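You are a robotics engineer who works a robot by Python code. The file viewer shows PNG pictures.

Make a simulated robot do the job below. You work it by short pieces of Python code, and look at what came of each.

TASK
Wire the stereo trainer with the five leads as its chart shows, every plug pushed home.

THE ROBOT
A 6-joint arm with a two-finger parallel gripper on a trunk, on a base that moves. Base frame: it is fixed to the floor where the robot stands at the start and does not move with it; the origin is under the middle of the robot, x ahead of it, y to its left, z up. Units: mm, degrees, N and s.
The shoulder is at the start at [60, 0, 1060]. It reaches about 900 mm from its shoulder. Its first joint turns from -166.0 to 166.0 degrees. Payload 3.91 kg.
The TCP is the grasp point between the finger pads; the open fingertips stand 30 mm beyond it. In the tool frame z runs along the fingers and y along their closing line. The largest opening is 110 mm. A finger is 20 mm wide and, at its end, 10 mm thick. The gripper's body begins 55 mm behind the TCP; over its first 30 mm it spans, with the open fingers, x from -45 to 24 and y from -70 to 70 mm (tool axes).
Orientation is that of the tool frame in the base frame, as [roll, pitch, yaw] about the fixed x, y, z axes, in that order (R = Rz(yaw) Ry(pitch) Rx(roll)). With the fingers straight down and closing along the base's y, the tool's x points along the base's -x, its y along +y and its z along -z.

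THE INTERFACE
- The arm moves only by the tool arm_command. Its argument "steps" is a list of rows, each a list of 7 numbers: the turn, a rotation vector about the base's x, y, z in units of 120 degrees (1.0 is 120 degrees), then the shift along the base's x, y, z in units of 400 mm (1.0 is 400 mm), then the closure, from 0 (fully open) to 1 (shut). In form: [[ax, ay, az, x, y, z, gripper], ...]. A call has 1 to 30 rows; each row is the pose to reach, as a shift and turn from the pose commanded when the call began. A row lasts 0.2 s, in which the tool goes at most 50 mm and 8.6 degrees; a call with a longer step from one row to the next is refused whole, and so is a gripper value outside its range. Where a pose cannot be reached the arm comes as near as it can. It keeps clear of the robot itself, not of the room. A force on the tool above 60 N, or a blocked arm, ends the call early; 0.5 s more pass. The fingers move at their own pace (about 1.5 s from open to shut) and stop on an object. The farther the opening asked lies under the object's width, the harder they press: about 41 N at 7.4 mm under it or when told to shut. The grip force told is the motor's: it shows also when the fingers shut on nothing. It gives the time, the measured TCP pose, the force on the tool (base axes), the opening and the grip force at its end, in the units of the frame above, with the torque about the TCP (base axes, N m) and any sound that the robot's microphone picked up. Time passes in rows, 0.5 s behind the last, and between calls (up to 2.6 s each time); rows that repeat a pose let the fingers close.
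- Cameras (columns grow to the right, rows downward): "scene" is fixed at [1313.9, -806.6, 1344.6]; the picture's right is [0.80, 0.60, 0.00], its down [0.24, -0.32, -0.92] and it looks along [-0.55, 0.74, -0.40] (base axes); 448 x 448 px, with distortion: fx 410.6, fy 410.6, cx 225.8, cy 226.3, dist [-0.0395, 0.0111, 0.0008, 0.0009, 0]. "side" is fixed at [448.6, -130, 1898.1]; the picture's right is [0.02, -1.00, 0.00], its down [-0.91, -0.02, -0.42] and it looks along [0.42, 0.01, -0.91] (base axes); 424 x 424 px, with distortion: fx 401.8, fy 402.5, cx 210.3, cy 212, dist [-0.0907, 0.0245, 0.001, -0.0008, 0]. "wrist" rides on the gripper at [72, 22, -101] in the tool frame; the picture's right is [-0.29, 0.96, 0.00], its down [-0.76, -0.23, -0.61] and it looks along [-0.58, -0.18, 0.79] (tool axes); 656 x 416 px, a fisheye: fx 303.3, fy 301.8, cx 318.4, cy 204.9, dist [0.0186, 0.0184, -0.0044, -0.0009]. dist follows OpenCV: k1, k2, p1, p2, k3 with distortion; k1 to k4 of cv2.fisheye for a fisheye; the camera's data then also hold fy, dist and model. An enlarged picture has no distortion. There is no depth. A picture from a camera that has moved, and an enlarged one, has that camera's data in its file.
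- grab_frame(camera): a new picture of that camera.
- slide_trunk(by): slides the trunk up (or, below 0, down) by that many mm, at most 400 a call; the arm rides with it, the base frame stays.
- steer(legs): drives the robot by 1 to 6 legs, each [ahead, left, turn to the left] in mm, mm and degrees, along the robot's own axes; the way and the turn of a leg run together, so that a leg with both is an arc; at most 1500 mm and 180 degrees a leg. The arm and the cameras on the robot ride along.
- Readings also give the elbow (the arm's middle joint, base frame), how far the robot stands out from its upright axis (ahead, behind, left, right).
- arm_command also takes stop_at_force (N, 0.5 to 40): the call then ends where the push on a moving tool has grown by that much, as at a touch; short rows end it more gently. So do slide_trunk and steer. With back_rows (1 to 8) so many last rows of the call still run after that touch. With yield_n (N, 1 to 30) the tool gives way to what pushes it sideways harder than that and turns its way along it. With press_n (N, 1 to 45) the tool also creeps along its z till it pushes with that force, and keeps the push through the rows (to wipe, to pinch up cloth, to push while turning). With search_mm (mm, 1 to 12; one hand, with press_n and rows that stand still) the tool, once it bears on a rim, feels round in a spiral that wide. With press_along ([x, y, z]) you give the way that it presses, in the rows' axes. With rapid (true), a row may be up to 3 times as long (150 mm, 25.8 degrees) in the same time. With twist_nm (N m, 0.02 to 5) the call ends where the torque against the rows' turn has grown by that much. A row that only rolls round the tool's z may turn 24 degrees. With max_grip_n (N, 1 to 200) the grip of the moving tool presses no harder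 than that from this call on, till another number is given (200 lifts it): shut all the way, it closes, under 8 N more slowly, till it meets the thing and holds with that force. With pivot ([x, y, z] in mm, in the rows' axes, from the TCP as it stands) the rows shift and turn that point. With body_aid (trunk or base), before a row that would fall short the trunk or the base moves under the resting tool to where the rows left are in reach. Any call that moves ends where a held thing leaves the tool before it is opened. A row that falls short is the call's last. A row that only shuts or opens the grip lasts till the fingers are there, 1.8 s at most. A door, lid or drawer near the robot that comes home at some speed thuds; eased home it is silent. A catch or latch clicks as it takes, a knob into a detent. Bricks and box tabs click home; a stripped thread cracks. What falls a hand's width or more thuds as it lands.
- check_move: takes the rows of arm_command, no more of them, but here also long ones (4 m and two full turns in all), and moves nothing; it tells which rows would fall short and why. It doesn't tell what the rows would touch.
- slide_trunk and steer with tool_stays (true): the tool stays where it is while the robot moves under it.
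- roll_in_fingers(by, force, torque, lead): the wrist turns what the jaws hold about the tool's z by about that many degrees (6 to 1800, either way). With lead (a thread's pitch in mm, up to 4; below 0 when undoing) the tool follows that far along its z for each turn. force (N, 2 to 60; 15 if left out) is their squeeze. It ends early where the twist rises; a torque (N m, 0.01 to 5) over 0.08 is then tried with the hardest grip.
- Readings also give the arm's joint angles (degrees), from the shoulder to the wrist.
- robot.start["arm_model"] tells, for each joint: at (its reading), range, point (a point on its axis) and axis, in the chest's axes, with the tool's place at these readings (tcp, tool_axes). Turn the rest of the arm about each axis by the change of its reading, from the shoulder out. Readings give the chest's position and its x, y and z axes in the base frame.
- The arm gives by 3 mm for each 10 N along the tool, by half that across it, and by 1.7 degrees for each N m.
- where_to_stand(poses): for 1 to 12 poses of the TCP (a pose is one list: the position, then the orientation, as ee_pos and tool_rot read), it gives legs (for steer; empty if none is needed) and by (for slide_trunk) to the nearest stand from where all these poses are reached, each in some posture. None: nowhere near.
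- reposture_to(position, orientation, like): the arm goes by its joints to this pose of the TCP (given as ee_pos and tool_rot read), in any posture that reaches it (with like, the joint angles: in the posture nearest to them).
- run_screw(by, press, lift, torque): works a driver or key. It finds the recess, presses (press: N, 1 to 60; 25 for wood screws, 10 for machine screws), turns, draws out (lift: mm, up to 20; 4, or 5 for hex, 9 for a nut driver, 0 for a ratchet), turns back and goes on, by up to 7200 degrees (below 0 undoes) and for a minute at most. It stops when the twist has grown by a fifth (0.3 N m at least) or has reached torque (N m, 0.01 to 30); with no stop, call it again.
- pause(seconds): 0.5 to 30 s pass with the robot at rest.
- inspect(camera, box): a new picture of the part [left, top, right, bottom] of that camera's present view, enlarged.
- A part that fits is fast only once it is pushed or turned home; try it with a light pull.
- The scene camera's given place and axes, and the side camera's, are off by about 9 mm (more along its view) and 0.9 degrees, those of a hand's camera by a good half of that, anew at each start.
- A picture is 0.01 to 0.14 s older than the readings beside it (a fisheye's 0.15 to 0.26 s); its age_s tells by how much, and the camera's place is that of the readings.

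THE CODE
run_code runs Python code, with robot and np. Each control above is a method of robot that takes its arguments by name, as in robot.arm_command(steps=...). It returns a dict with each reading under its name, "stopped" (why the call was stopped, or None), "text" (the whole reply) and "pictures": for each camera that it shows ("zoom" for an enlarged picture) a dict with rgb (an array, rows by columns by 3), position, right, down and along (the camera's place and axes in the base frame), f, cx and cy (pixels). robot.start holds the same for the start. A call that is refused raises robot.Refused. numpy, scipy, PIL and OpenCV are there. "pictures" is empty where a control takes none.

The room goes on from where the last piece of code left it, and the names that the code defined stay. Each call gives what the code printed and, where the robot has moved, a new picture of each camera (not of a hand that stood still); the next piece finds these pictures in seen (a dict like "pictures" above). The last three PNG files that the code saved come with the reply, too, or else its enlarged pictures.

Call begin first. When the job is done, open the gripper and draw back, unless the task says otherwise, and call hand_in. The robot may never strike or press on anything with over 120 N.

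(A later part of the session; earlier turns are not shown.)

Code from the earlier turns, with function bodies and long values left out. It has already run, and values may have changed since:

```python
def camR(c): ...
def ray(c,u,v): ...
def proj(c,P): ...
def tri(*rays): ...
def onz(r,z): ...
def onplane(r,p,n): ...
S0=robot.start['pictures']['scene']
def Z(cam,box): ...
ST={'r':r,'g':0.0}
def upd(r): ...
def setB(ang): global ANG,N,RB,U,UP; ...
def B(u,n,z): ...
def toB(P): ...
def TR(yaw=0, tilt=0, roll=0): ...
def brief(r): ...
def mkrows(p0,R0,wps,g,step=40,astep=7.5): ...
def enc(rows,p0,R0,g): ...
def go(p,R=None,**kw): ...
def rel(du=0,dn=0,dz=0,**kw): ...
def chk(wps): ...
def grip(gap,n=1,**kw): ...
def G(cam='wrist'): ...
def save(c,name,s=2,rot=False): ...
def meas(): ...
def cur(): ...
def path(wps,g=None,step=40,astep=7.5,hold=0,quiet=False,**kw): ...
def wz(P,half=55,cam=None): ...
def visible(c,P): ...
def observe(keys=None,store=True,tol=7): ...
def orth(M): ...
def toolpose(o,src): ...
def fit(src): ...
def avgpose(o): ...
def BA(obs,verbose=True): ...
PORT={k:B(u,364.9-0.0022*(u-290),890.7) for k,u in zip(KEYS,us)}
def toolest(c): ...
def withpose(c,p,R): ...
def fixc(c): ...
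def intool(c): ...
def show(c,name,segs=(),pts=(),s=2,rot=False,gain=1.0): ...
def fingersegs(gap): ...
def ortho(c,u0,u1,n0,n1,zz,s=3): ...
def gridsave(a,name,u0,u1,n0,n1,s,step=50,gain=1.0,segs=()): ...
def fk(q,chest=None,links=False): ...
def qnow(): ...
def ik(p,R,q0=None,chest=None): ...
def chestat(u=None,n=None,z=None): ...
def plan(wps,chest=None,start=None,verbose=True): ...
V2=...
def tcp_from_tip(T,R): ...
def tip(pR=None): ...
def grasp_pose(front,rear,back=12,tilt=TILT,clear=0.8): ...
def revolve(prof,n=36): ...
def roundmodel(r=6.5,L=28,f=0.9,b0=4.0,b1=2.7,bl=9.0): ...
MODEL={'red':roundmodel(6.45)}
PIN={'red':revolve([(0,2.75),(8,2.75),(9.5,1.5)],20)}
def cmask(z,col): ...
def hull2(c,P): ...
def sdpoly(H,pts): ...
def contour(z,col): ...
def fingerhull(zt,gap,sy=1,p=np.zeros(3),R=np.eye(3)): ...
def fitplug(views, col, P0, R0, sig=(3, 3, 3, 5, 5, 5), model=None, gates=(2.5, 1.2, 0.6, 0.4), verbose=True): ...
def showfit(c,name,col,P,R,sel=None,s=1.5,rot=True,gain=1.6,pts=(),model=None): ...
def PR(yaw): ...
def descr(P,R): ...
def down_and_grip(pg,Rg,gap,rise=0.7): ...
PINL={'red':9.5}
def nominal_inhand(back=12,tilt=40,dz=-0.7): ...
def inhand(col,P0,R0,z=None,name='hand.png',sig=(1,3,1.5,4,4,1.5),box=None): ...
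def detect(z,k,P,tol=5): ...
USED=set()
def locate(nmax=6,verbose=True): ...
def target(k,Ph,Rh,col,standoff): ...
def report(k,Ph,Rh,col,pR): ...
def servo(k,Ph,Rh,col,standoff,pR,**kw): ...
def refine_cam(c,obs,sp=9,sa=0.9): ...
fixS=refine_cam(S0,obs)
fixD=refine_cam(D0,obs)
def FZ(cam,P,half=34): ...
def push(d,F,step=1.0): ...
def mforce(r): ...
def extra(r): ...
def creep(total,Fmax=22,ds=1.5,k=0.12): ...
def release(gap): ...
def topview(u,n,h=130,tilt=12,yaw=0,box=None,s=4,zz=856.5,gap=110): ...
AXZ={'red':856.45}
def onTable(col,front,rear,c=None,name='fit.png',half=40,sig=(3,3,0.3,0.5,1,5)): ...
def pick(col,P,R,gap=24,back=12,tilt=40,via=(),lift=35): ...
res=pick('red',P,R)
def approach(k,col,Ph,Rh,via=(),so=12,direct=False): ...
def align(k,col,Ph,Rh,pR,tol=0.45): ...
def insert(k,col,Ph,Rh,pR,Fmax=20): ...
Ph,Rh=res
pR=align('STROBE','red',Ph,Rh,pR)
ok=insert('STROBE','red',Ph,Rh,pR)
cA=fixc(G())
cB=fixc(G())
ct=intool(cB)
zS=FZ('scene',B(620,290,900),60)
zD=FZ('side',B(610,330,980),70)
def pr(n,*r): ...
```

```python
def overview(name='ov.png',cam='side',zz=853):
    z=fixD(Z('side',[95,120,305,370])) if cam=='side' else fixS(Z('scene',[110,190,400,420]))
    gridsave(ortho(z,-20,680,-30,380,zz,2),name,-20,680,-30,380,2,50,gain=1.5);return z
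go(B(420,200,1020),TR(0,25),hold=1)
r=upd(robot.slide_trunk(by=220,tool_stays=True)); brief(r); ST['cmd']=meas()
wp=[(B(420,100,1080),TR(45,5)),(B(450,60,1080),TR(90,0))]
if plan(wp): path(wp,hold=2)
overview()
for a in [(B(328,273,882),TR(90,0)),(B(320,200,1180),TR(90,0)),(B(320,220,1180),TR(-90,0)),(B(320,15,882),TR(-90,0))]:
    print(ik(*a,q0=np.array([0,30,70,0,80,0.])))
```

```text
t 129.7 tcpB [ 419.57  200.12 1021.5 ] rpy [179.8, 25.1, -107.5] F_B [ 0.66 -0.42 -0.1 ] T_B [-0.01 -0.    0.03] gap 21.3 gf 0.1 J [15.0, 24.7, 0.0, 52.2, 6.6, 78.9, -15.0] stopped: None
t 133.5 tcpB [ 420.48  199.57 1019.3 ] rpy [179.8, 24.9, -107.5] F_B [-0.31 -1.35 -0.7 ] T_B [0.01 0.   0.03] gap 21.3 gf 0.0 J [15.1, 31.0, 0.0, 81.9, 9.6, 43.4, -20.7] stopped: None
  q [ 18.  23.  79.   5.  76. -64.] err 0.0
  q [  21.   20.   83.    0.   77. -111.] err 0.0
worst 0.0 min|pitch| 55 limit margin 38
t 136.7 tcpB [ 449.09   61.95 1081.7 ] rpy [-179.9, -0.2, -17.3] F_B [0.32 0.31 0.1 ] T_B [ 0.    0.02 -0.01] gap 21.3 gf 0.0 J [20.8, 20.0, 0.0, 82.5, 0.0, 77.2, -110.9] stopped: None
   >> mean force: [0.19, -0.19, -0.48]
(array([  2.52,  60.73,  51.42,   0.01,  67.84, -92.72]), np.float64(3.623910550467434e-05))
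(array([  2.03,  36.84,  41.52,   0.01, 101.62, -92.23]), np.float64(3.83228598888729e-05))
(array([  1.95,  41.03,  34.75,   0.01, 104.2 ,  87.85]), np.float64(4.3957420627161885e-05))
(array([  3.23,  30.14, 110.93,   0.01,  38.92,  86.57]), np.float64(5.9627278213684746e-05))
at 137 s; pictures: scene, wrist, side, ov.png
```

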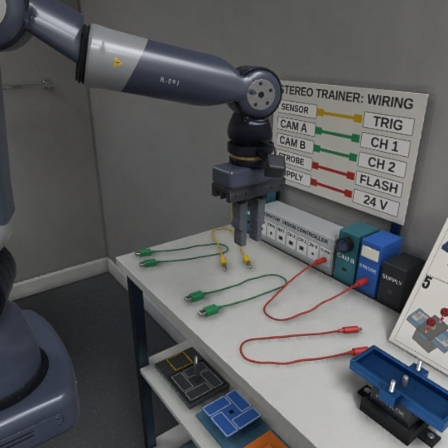

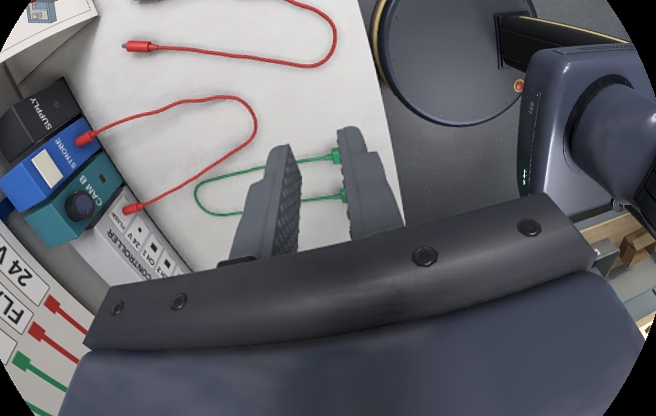

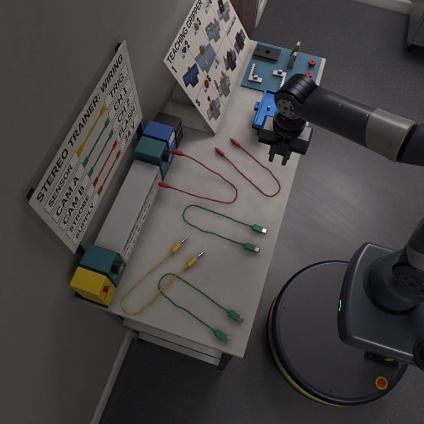

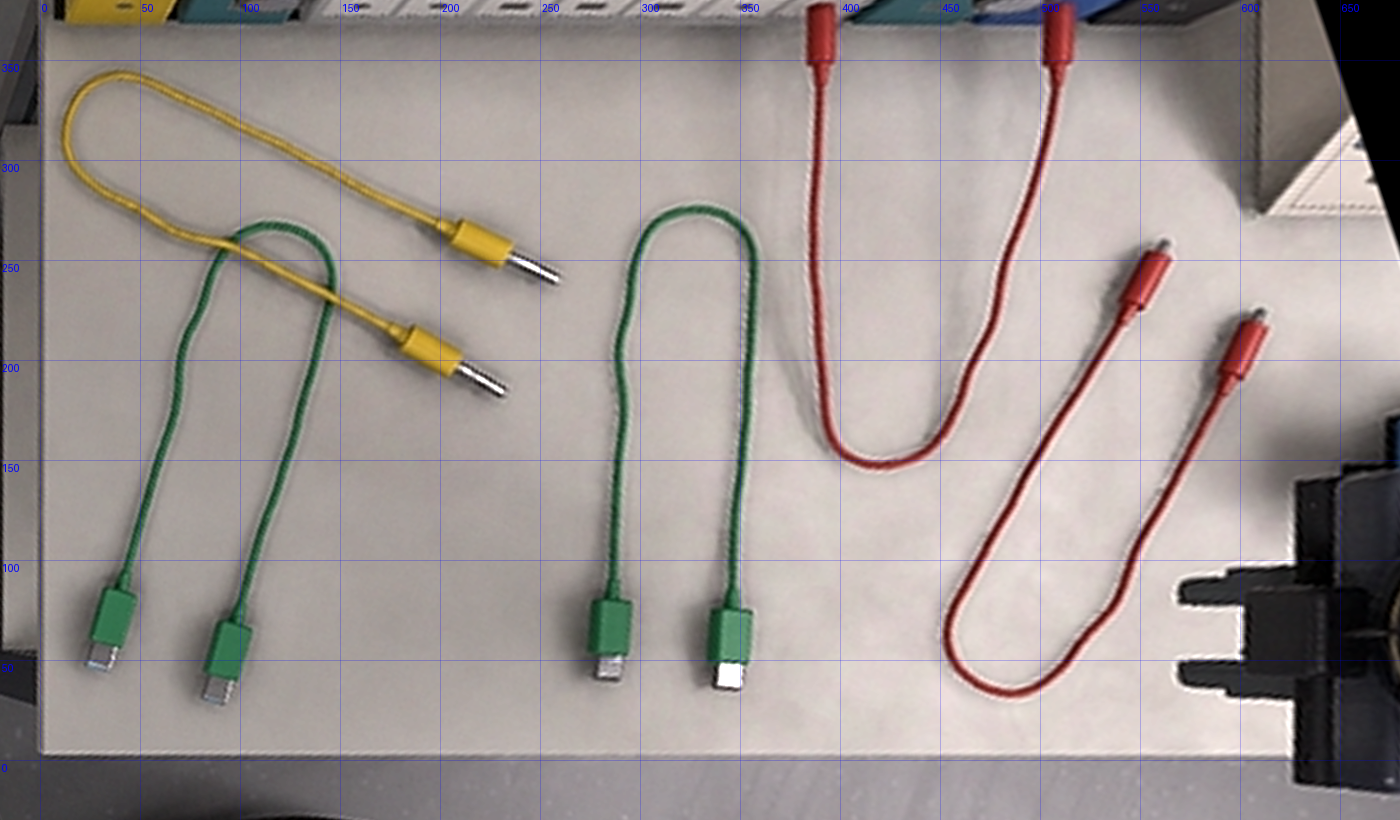

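```python
wp=[(B(400,60,1020),TR(45,10)),(B(330,60,940),TR(10,15))]
if plan(wp):
    path(wp,g=0,hold=3);c=fixc(G());ZG1=withpose(wz(B(315,55,857),75,c),*c['tool']);show(ZG1,'a.png',s=2,rot=True,gain=1.5)
wp=[(B(315,135,950),TR(0,-12))]
if plan(wp):
    path(wp,g=0,hold=3);c=fixc(G());ZG2=withpose(wz(B(315,60,857),85,c),*c['tool']);show(ZG2,'b.png',s=2,rot=True,gain=1.5)
    gridsave(ortho(ZG2,265,365,25,100,863,12),'o.png',265,365,25,100,12,10,gain=1.5)
```

```text
q [ 19.  19.  95.  10.  61. -69.] err 0.0
  q [  7.  22. 110.   8.  34. -23.] err 0.0
worst 0.0 min|pitch| 34 limit margin 42
t 139.8 tcpB [327.67  62.05 943.2 ] rpy [-180.0, 15.1, -97.2] F_B [0.7  0.11 1.  ] T_B [ 0.01 -0.02  0.01] gap 109.9 gf 0.1 J [6.3, 22.0, 0.0, 109.4, 7.7, 34.4, -22.4] stopped: None
   >> mean force: [-0.37, 0.18, -0.33]
  q [ 2. 42. 75. -0. 75. -2.] err 0.0
worst 0.0 min|pitch| 54 limit margin 40
t 141.4 tcpB [315.41 137.41 952.  ] rpy [180.0, -12.0, -107.1] F_B [0.19 0.06 0.3 ] T_B [0.02 0.01 0.01] gap 109.9 gf 0.0 J [1.5, 41.8, 0.0, 74.4, -0.5, 75.7, -1.7] stopped: None
   >> mean force: [-0.32, 0.11, 0.31]
at 141 s; pictures: scene, wrist, side, a.png, b.png, o.png
```

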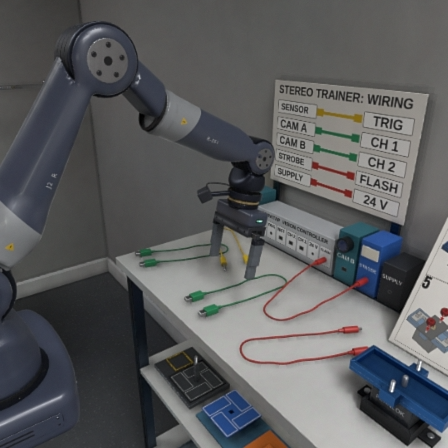

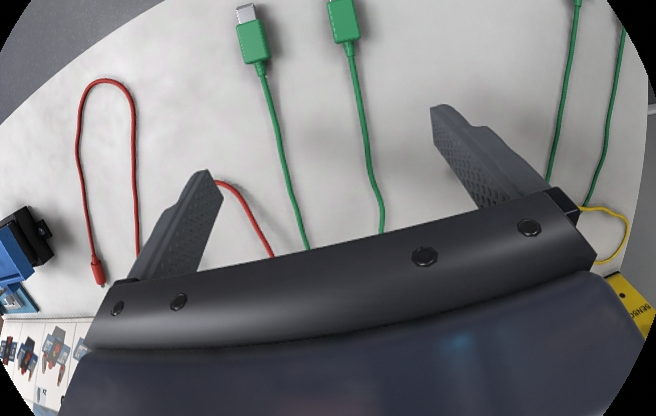

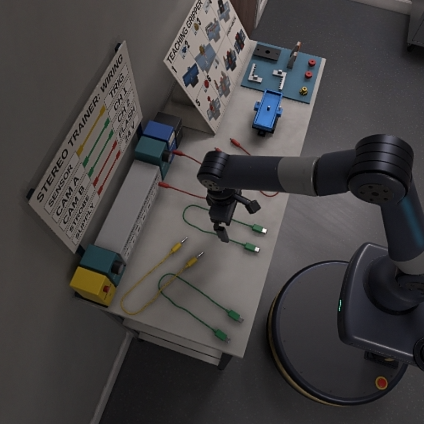

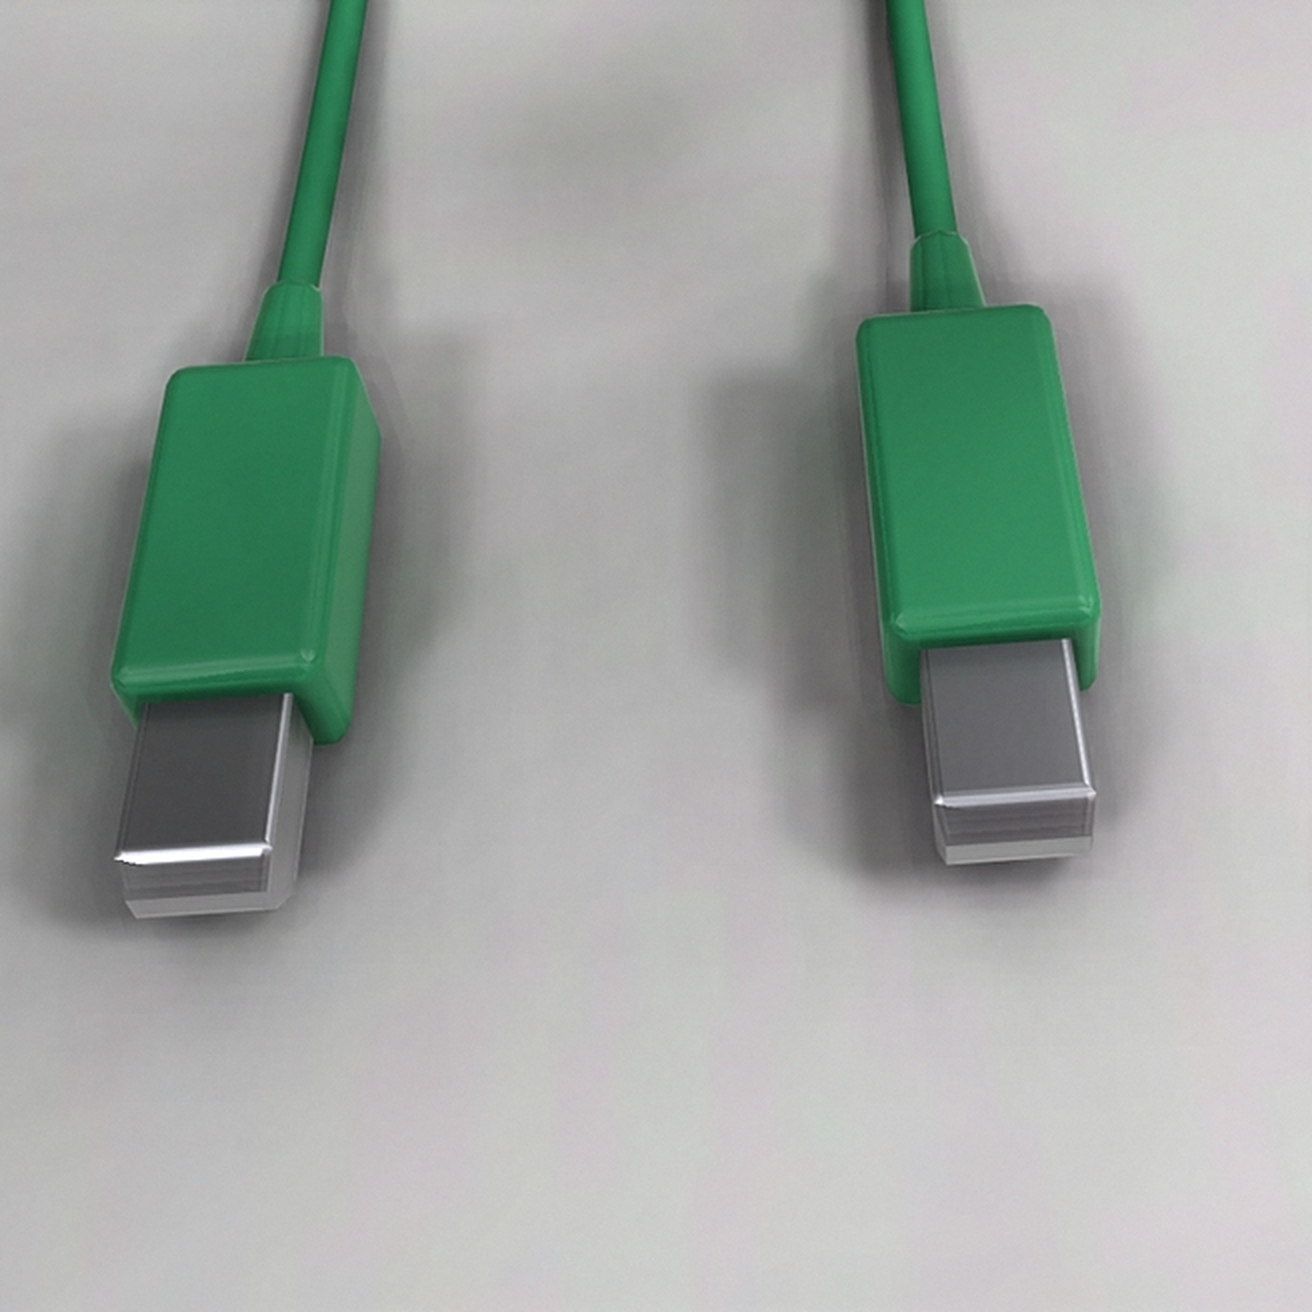

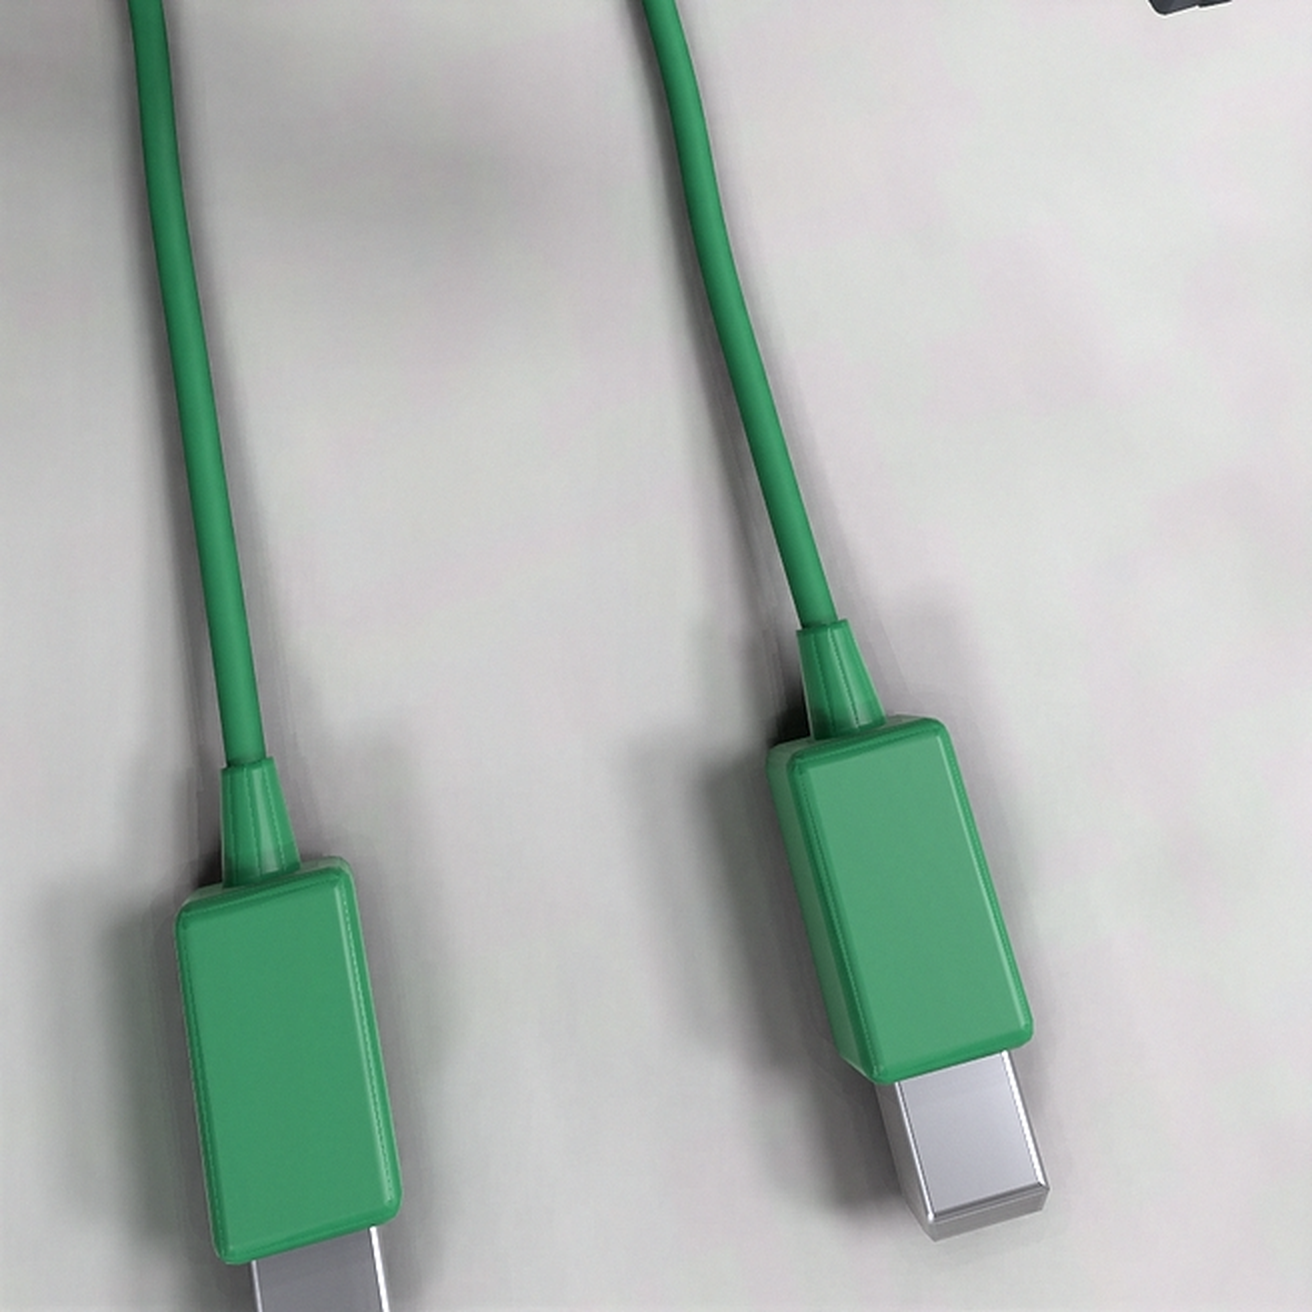

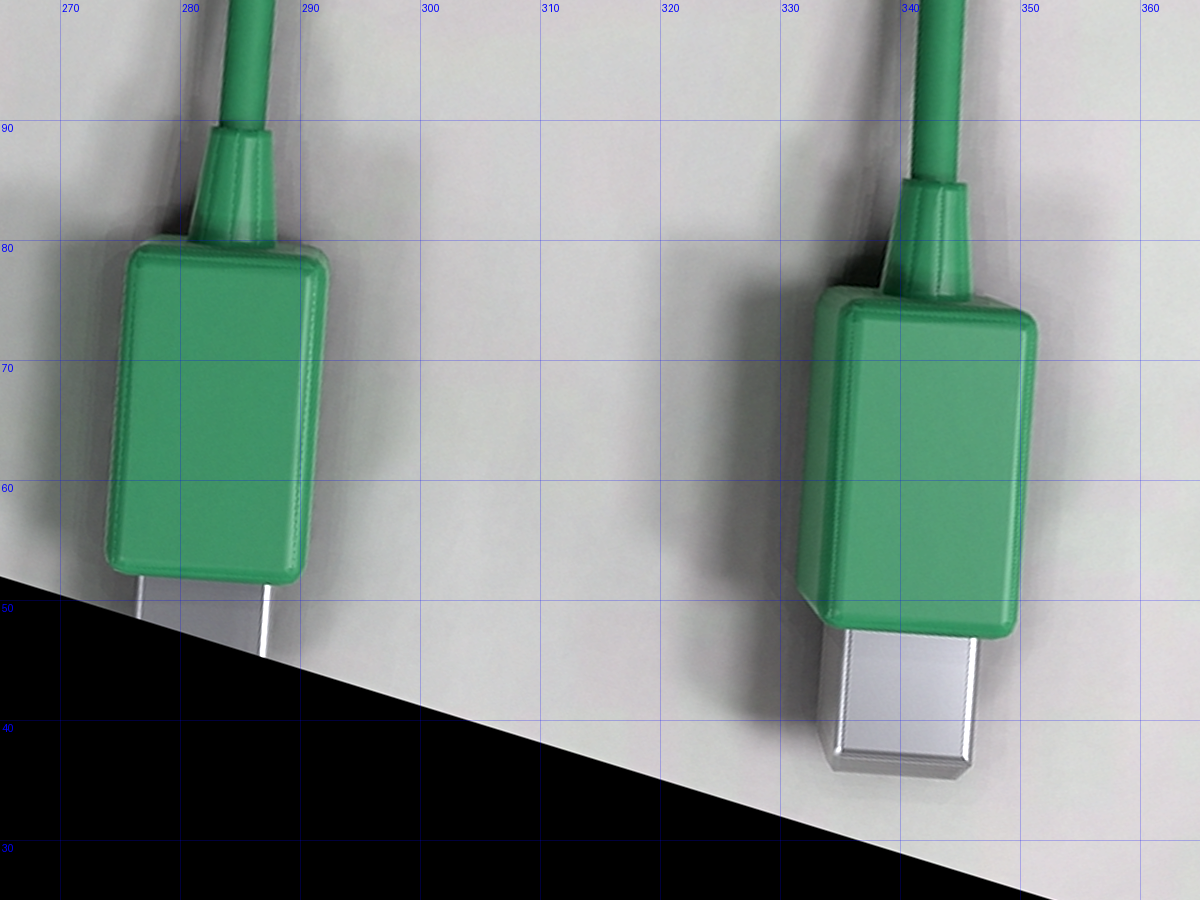

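```python
def boxmodel(w=17,h=13,L=28,f=1.2,b0=4.0,b1=2.6,bl=9.6):
    g=np.array([(i,j,k) for i in(-1,-.45,0,.45,1) for j in(-1,-.45,0,.45,1) for k in(-1,-.45,0,.45,1) if max(abs(i),abs(j),abs(k))==1],float);g/=np.linalg.norm(g,axis=1)[:,None]
    V=[np.array([sx*(w/2-f),-L/2+sy*(L/2-f),sz*(h/2-f)])+f*q for sx in(-1,1) for sy in(-1,1) for sz in(-1,1) for q in g if (q*[sx,sy,sz]>=0).all()]
    return [np.array(V),revolve([(-L,b0),(-L-bl,b1)],20)]
MODEL['green']=boxmodel();PINL['green']=14;AXZ['green']=856.5
PIN['green']=np.array([(sx*a,s,sz*b) for s,a,b in[(0,6,4),(11.5,6,4),(14,5,1.8)] for sx in(-1,1) for sz in(-1,1)],float)
cs=[contour(c,'green') for c in(ZG1,ZG2)]
for w_,h_,f_ in[(17,13,1.2),(17,13,1.6),(17,12,1.2),(16.6,13,1.2),(17,14,1.4)]:
    print(w_,h_,f_)
    for c,p in zip((ZG1,ZG2),cs):
        P,R,sel=fitplug([(c,p)],'green',B(341.4,47.5,856.5),PR(176),model=boxmodel(w_,h_,28,f_),sig=(3,3,1,1,1,5),verbose=True);
P,R,sel=fitplug([(ZG1,cs[0])],'green',B(341.4,47.5,856.5),PR(176),sig=(3,3,1,1,1,5));showfit(ZG1,'a.png','green',P,R,sel[0],s=2)
def pinch(u,n,yaw,tilt=0,gap=22,via=(),N_=12):
    R=TR(yaw,tilt);pg=tcp_from_tip(B(u,n,850.8+10*abs(np.sin(np.radians(tilt)))),R)
    wp=list(via)+[(pg+UP*90,R),(pg+UP*20,R)]
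    if not plan(wp+[(pg,R)]): print('NOT REACHED');return
    path(wp,g=1-gap/110,hold=3)
    return pg,R
pg,Rg=pinch(327,273,90,via=[(B(327,200,1000),TR(45,0))])
c=fixc(G());z=withpose(wz(B(327,273,852),70,c),*c['tool']);gridsave(ortho(z,285,370,235,305,852,10),'o.png',285,370,235,305,10,10,gain=1.5)
```

```text
17 13 1.2
fit n [287] rms [0.1] x [ 0.82 -0.96 -2.95 -1.51 -0.25 -0.15]
fit n [307] rms [0.1] x [-1.09  1.11 -4.09 -2.04  0.25  0.17]
17 13 1.6
fit n [287] rms [0.08] x [ 0.92 -0.12 -1.27 -0.88  0.33 -0.22]
fit n [309] rms [0.08] x [-0.74  0.94 -2.49 -1.29 -0.06  0.02]
17 12 1.2
fit n [287] rms [0.1] x [ 0.92 -0.33 -1.25 -0.44  0.24 -0.25]
fit n [303] rms [0.1] x [-0.71  0.88 -2.29 -1.67 -0.18  0.14]
16.6 13 1.2
fit n [284] rms [0.11] x [ 0.92  0.11 -0.8  -0.22 -1.43 -0.14]
fit n [306] rms [0.09] x [-0.75  0.91 -2.56 -0.71 -1.92 -0.11]
17 14 1.4
fit n [286] rms [0.1] x [ 0.74 -1.35 -4.24 -2.87 -0.58 -0.03]
fit n [309] rms [0.1] x [-1.1   1.16 -4.24 -1.21  0.95 -0.06]
fit n [287] rms [0.1] x [ 0.82 -0.96 -2.95 -1.51 -0.25 -0.15]
  q [  3.  41.  66.   0.  73. -48.] err 0.0
  q [  2.  55.  47.   0.  78. -93.] err 0.0
  q [  2.  59.  51.   0.  70. -93.] err 0.0
  q [  2.  61.  52.   0.  68. -93.] err 0.0
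worst 0.0 min|pitch| 68 limit margin 37
t 145.1 tcpB [326.31 274.24 901.6 ] rpy [179.7, 0.1, -17.4] F_B [-0.8   1.22  0.2 ] T_B [ 0.02 -0.03 -0.01] gap 22.5 gf 0.0 J [2.4, 59.3, 0.0, 50.3, 0.0, 70.6, -92.3] stopped: None
   >> mean force: [0.0, 0.13, -0.2]
at 145 s; pictures: scene, wrist, side, a.png, o.png
```

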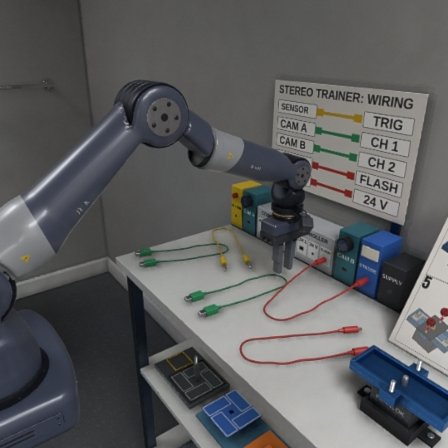

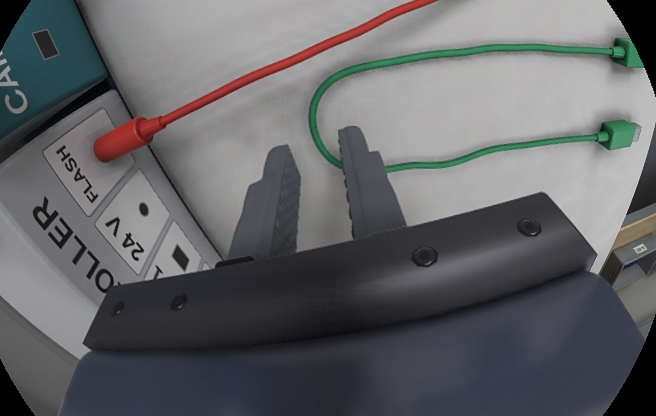

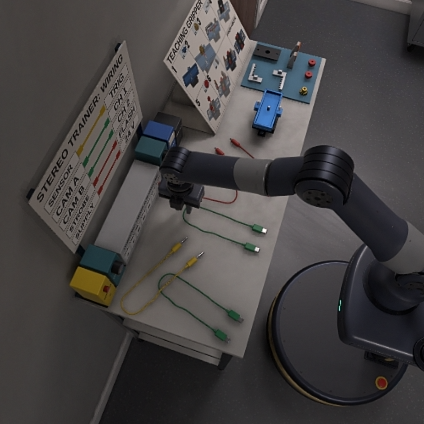

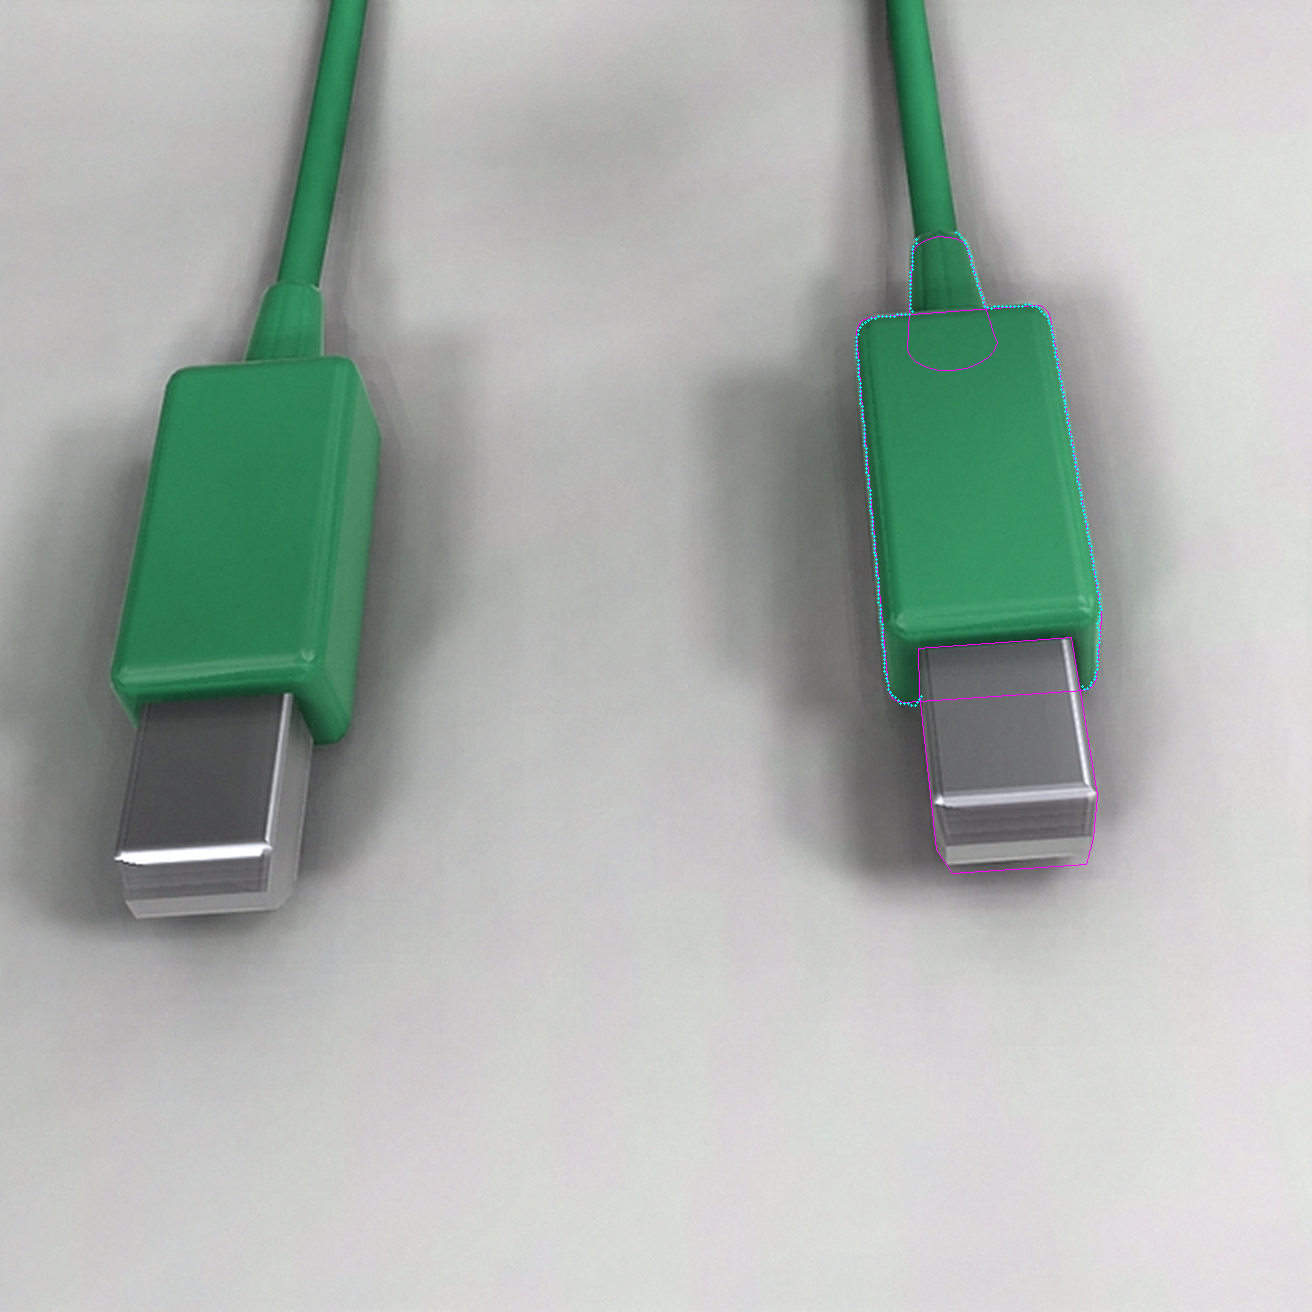

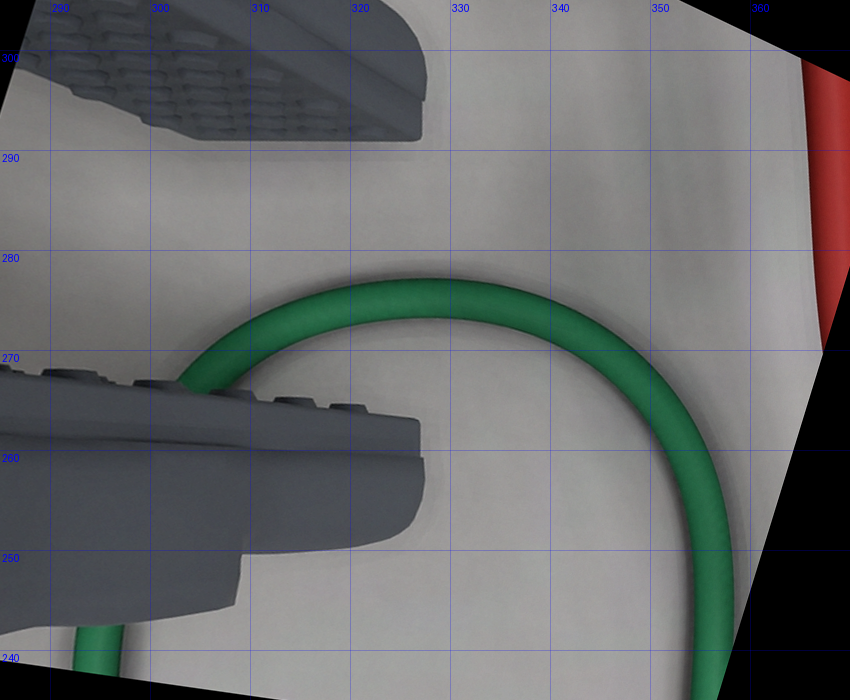

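```python
def pinch_down(pg,Rg,gap=22,N_=15):
    path([(pg+UP*5,Rg)],g=1-gap/110,step=10,hold=1,quiet=True,stop_at_force=6)
    if ST['r']['stopped']: return False
    r=rel(dz=-10,step=1.0,stop_at_force=2.0,quiet=True)
    rel(dz=0.4,quiet=True,hold=1)
    grip(0,4,max_grip_n=N_);return True
if pinch_down(pg+N*1.5,Rg):
    rel(dn=-4,dz=60,step=10,hold=2)
    save(Z('wrist',[250,70,400,220]),'a.png',1.2,True)
    save(Z('scene',[160,200,330,370]),'b.png',2)
```

```text
t 148.6 tcpB [326.71 276.67 880.6 ] rpy [179.7, 0.1, -17.4] F_B [ 0.34 -0.42 -0.3 ] T_B [-0.   -0.02 -0.03] gap 22.5 gf 0.1 J [2.4, 61.4, 0.0, 50.3, 0.0, 68.6, -92.4] stopped: stopped in row 9: the force on the tool changed by as much as was asked; the commanded pose now lies on the row's line, as far along as the tool got
   >> stopped in row 9: the force on the tool changed by as much as was asked; the commanded pose now lies on the row's line, as far along as the tool got
t 151.3 tcpB [326.53 275.88 879.1 ] rpy [179.8, -0.1, -17.5] F_B [0.29 0.41 0.1 ] T_B [ 0.02  0.01 -0.02] gap 3.5 gf 16.0 J [2.3, 61.2, 0.0, 50.6, -0.1, 68.3, -92.3] stopped: None
   >> mean force: [-0.08, -0.08, 0.38]
t 153.2 tcpB [326.31 272.88 940.4 ] rpy [179.7, -0.1, -17.6] F_B [-0.24  0.76 -0.5 ] T_B [-0.    0.01  0.02] gap 3.5 gf 16.3 J [2.4, 56.3, 0.0, 49.0, 0.0, 74.7, -92.3] stopped: None
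   >> mean force: [-0.01, -0.09, 0.08]
at 153 s; pictures: scene, wrist, side, a.png, b.png
```

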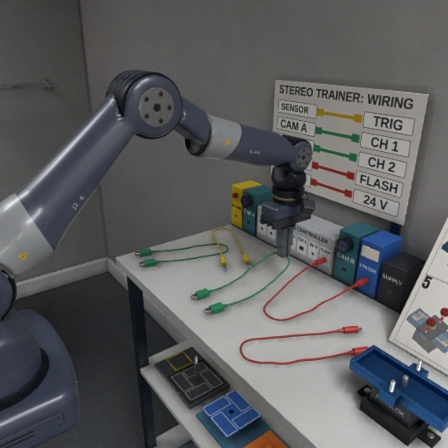

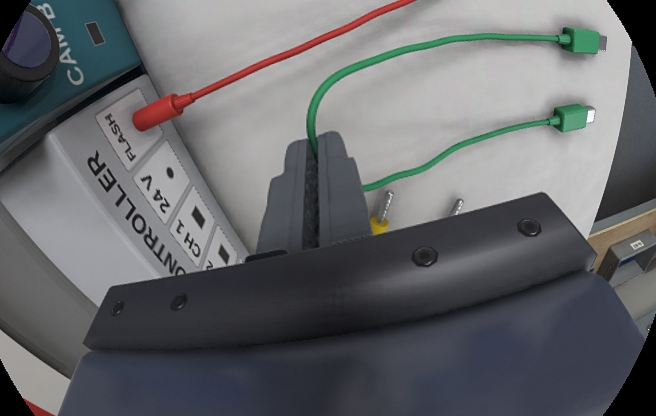

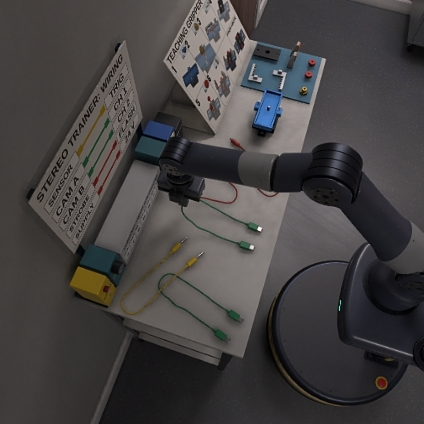

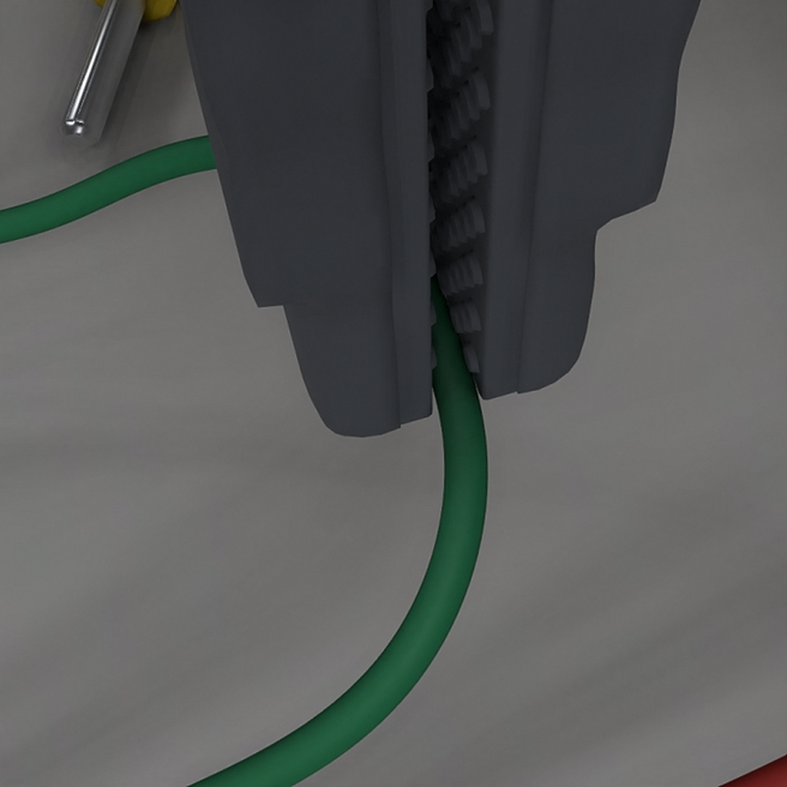

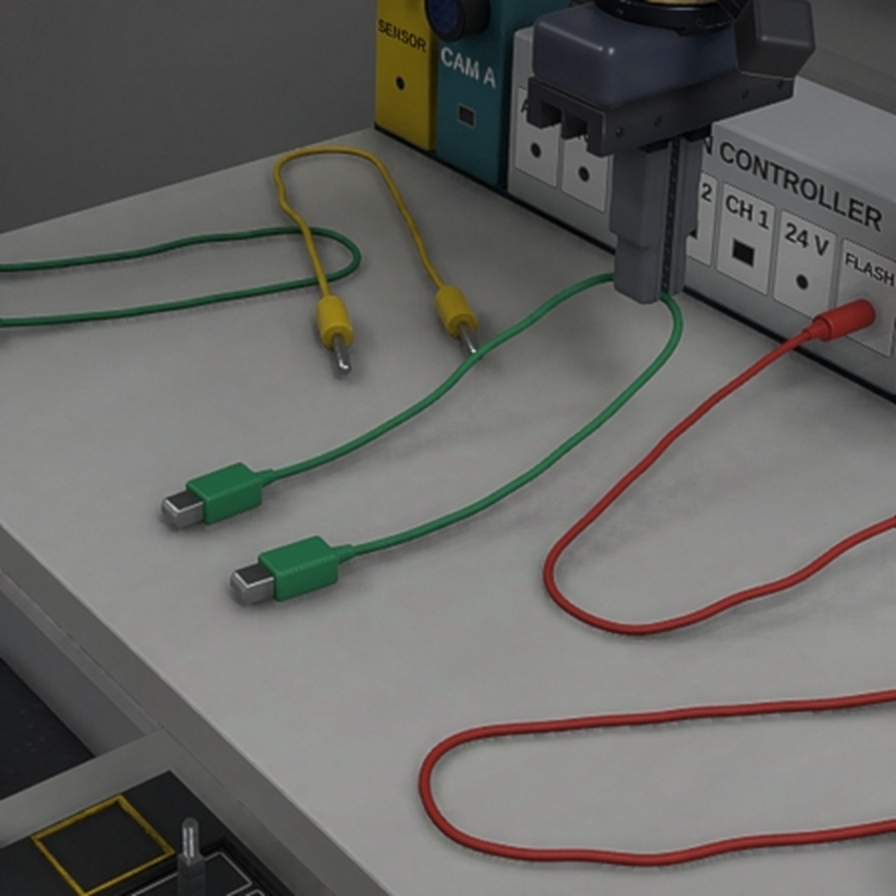

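```python
R=cur()[1]
wp=[(B(322,255,1010),R),(B(318,225,1080),R)]
if plan(wp):
    path(wp,step=12,hold=3); save(Z('scene',[130,130,350,350]),'a.png',2)
    r=go(B(315,200,1140),R,step=10,hold=5); save(Z('scene',[130,110,360,340]),'b.png',2)
```

```text
q [  2.  49.  49.   0.  81. -92.] err 0.0
  q [  2.  42.  51.   0.  88. -92.] err 0.0
worst 0.0 min|pitch| 81 limit margin 27
t 156.5 tcpB [ 317.97  223.67 1079.4 ] rpy [179.8, -0.1, -17.5] F_B [-0.54 -0.27  0.  ] T_B [ 0.02 -0.   -0.02] gap 3.3 gf 16.6 J [1.7, 41.5, 0.0, 50.8, 0.0, 87.7, -91.7] stopped: None
   >> mean force: [-0.2, -0.3, -0.3]
t 159.0 tcpB [ 314.66  198.66 1139.  ] rpy [179.8, -0.1, -17.6] F_B [ 0.6   0.08 -1.  ] T_B [-0.01  0.01  0.01] gap 3.3 gf 16.2 J [1.5, 36.3, 0.0, 49.1, 0.0, 94.7, -91.4] stopped: None
   >> mean force: [-0.22, 0.02, -0.3]
at 159 s; pictures: scene, wrist, side, a.png, b.png
```

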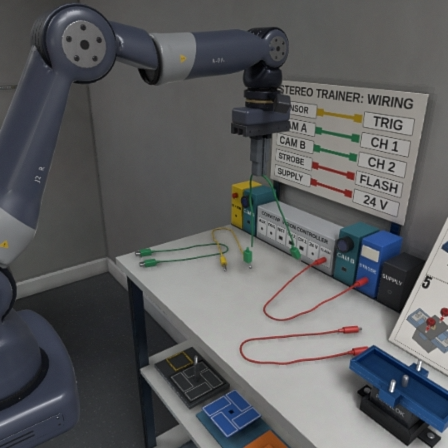

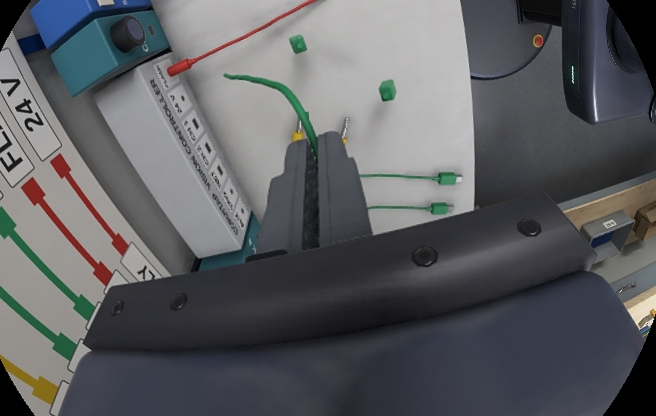

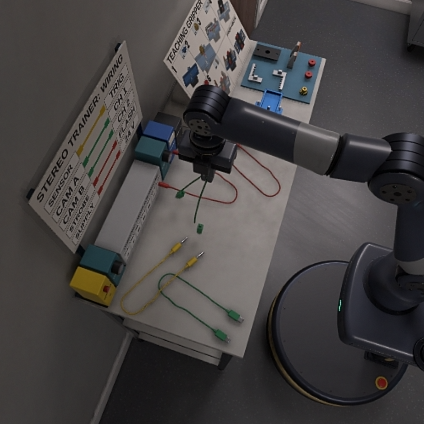

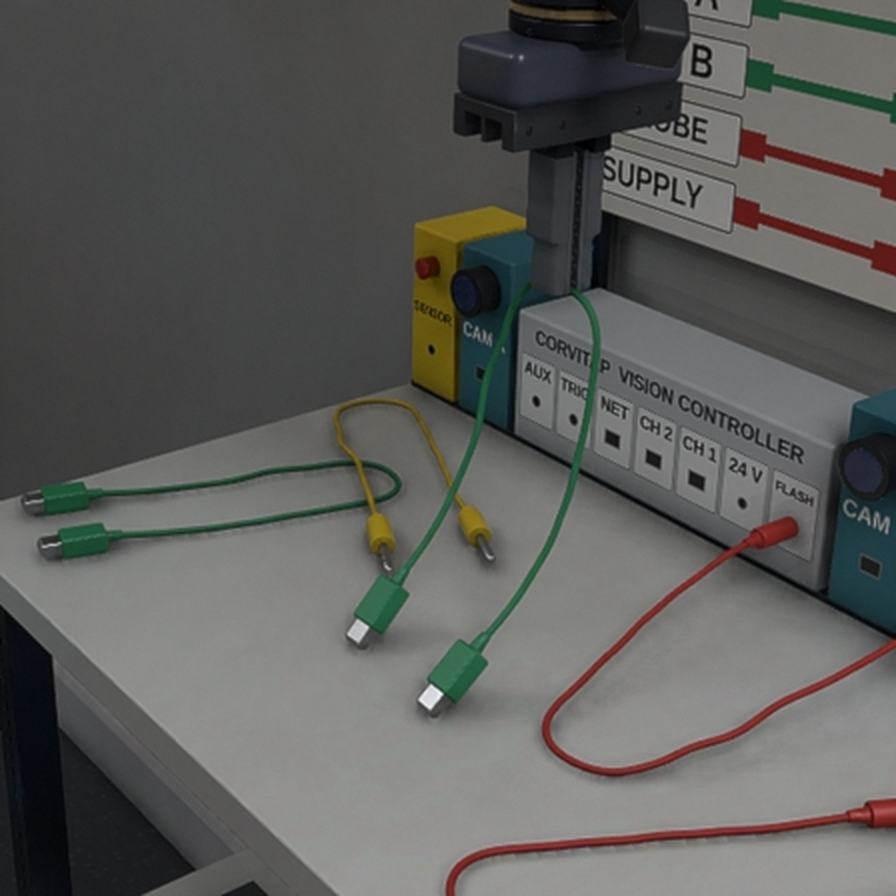

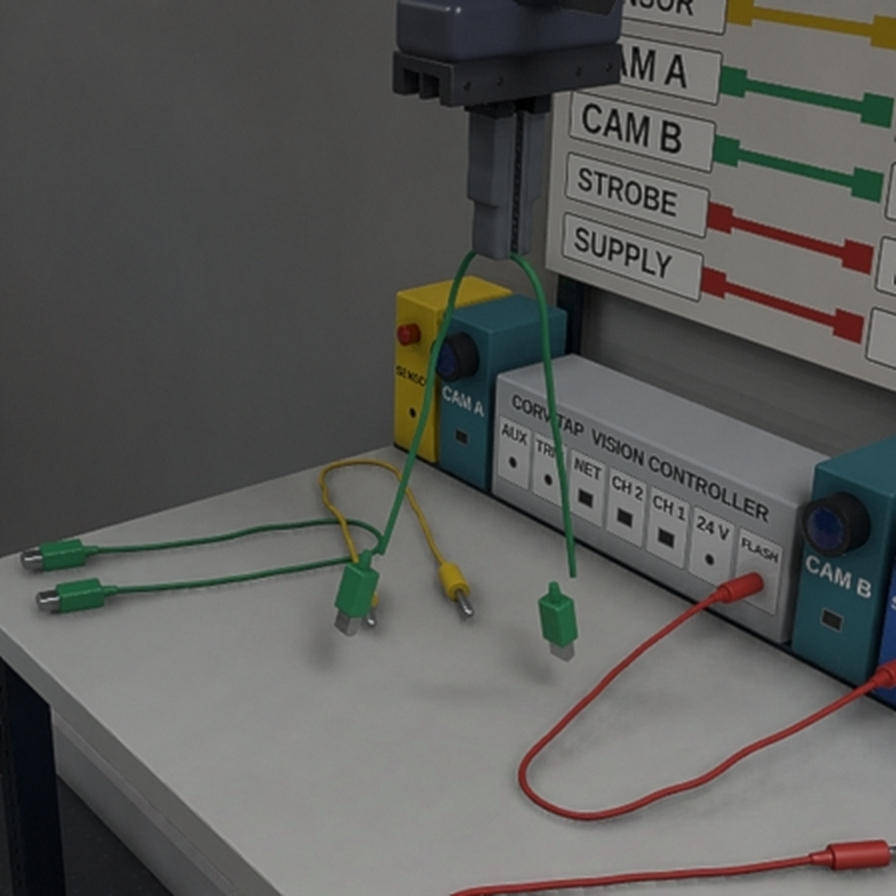

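```python
r=upd(robot.pause(seconds=6));brief(r)
save(Z('scene',[130,110,360,340]),'a.png',2)
r=upd(robot.pause(seconds=0.7))
save(Z('scene',[130,110,360,340]),'b.png',2)
```

```text
t 168.1 tcpB [ 314.66  198.66 1139.  ] rpy [179.8, -0.1, -17.5] F_B [-0.21  0.35  0.6 ] T_B [-0.01  0.01 -0.01] gap 3.3 gf 15.9 J [1.4, 36.3, 0.0, 49.1, 0.0, 94.7, -91.4] stopped: None
   >> mean force: [-0.03, 0.07, -0.23]
at 170 s; pictures: scene, wrist, side, a.png, b.png
```

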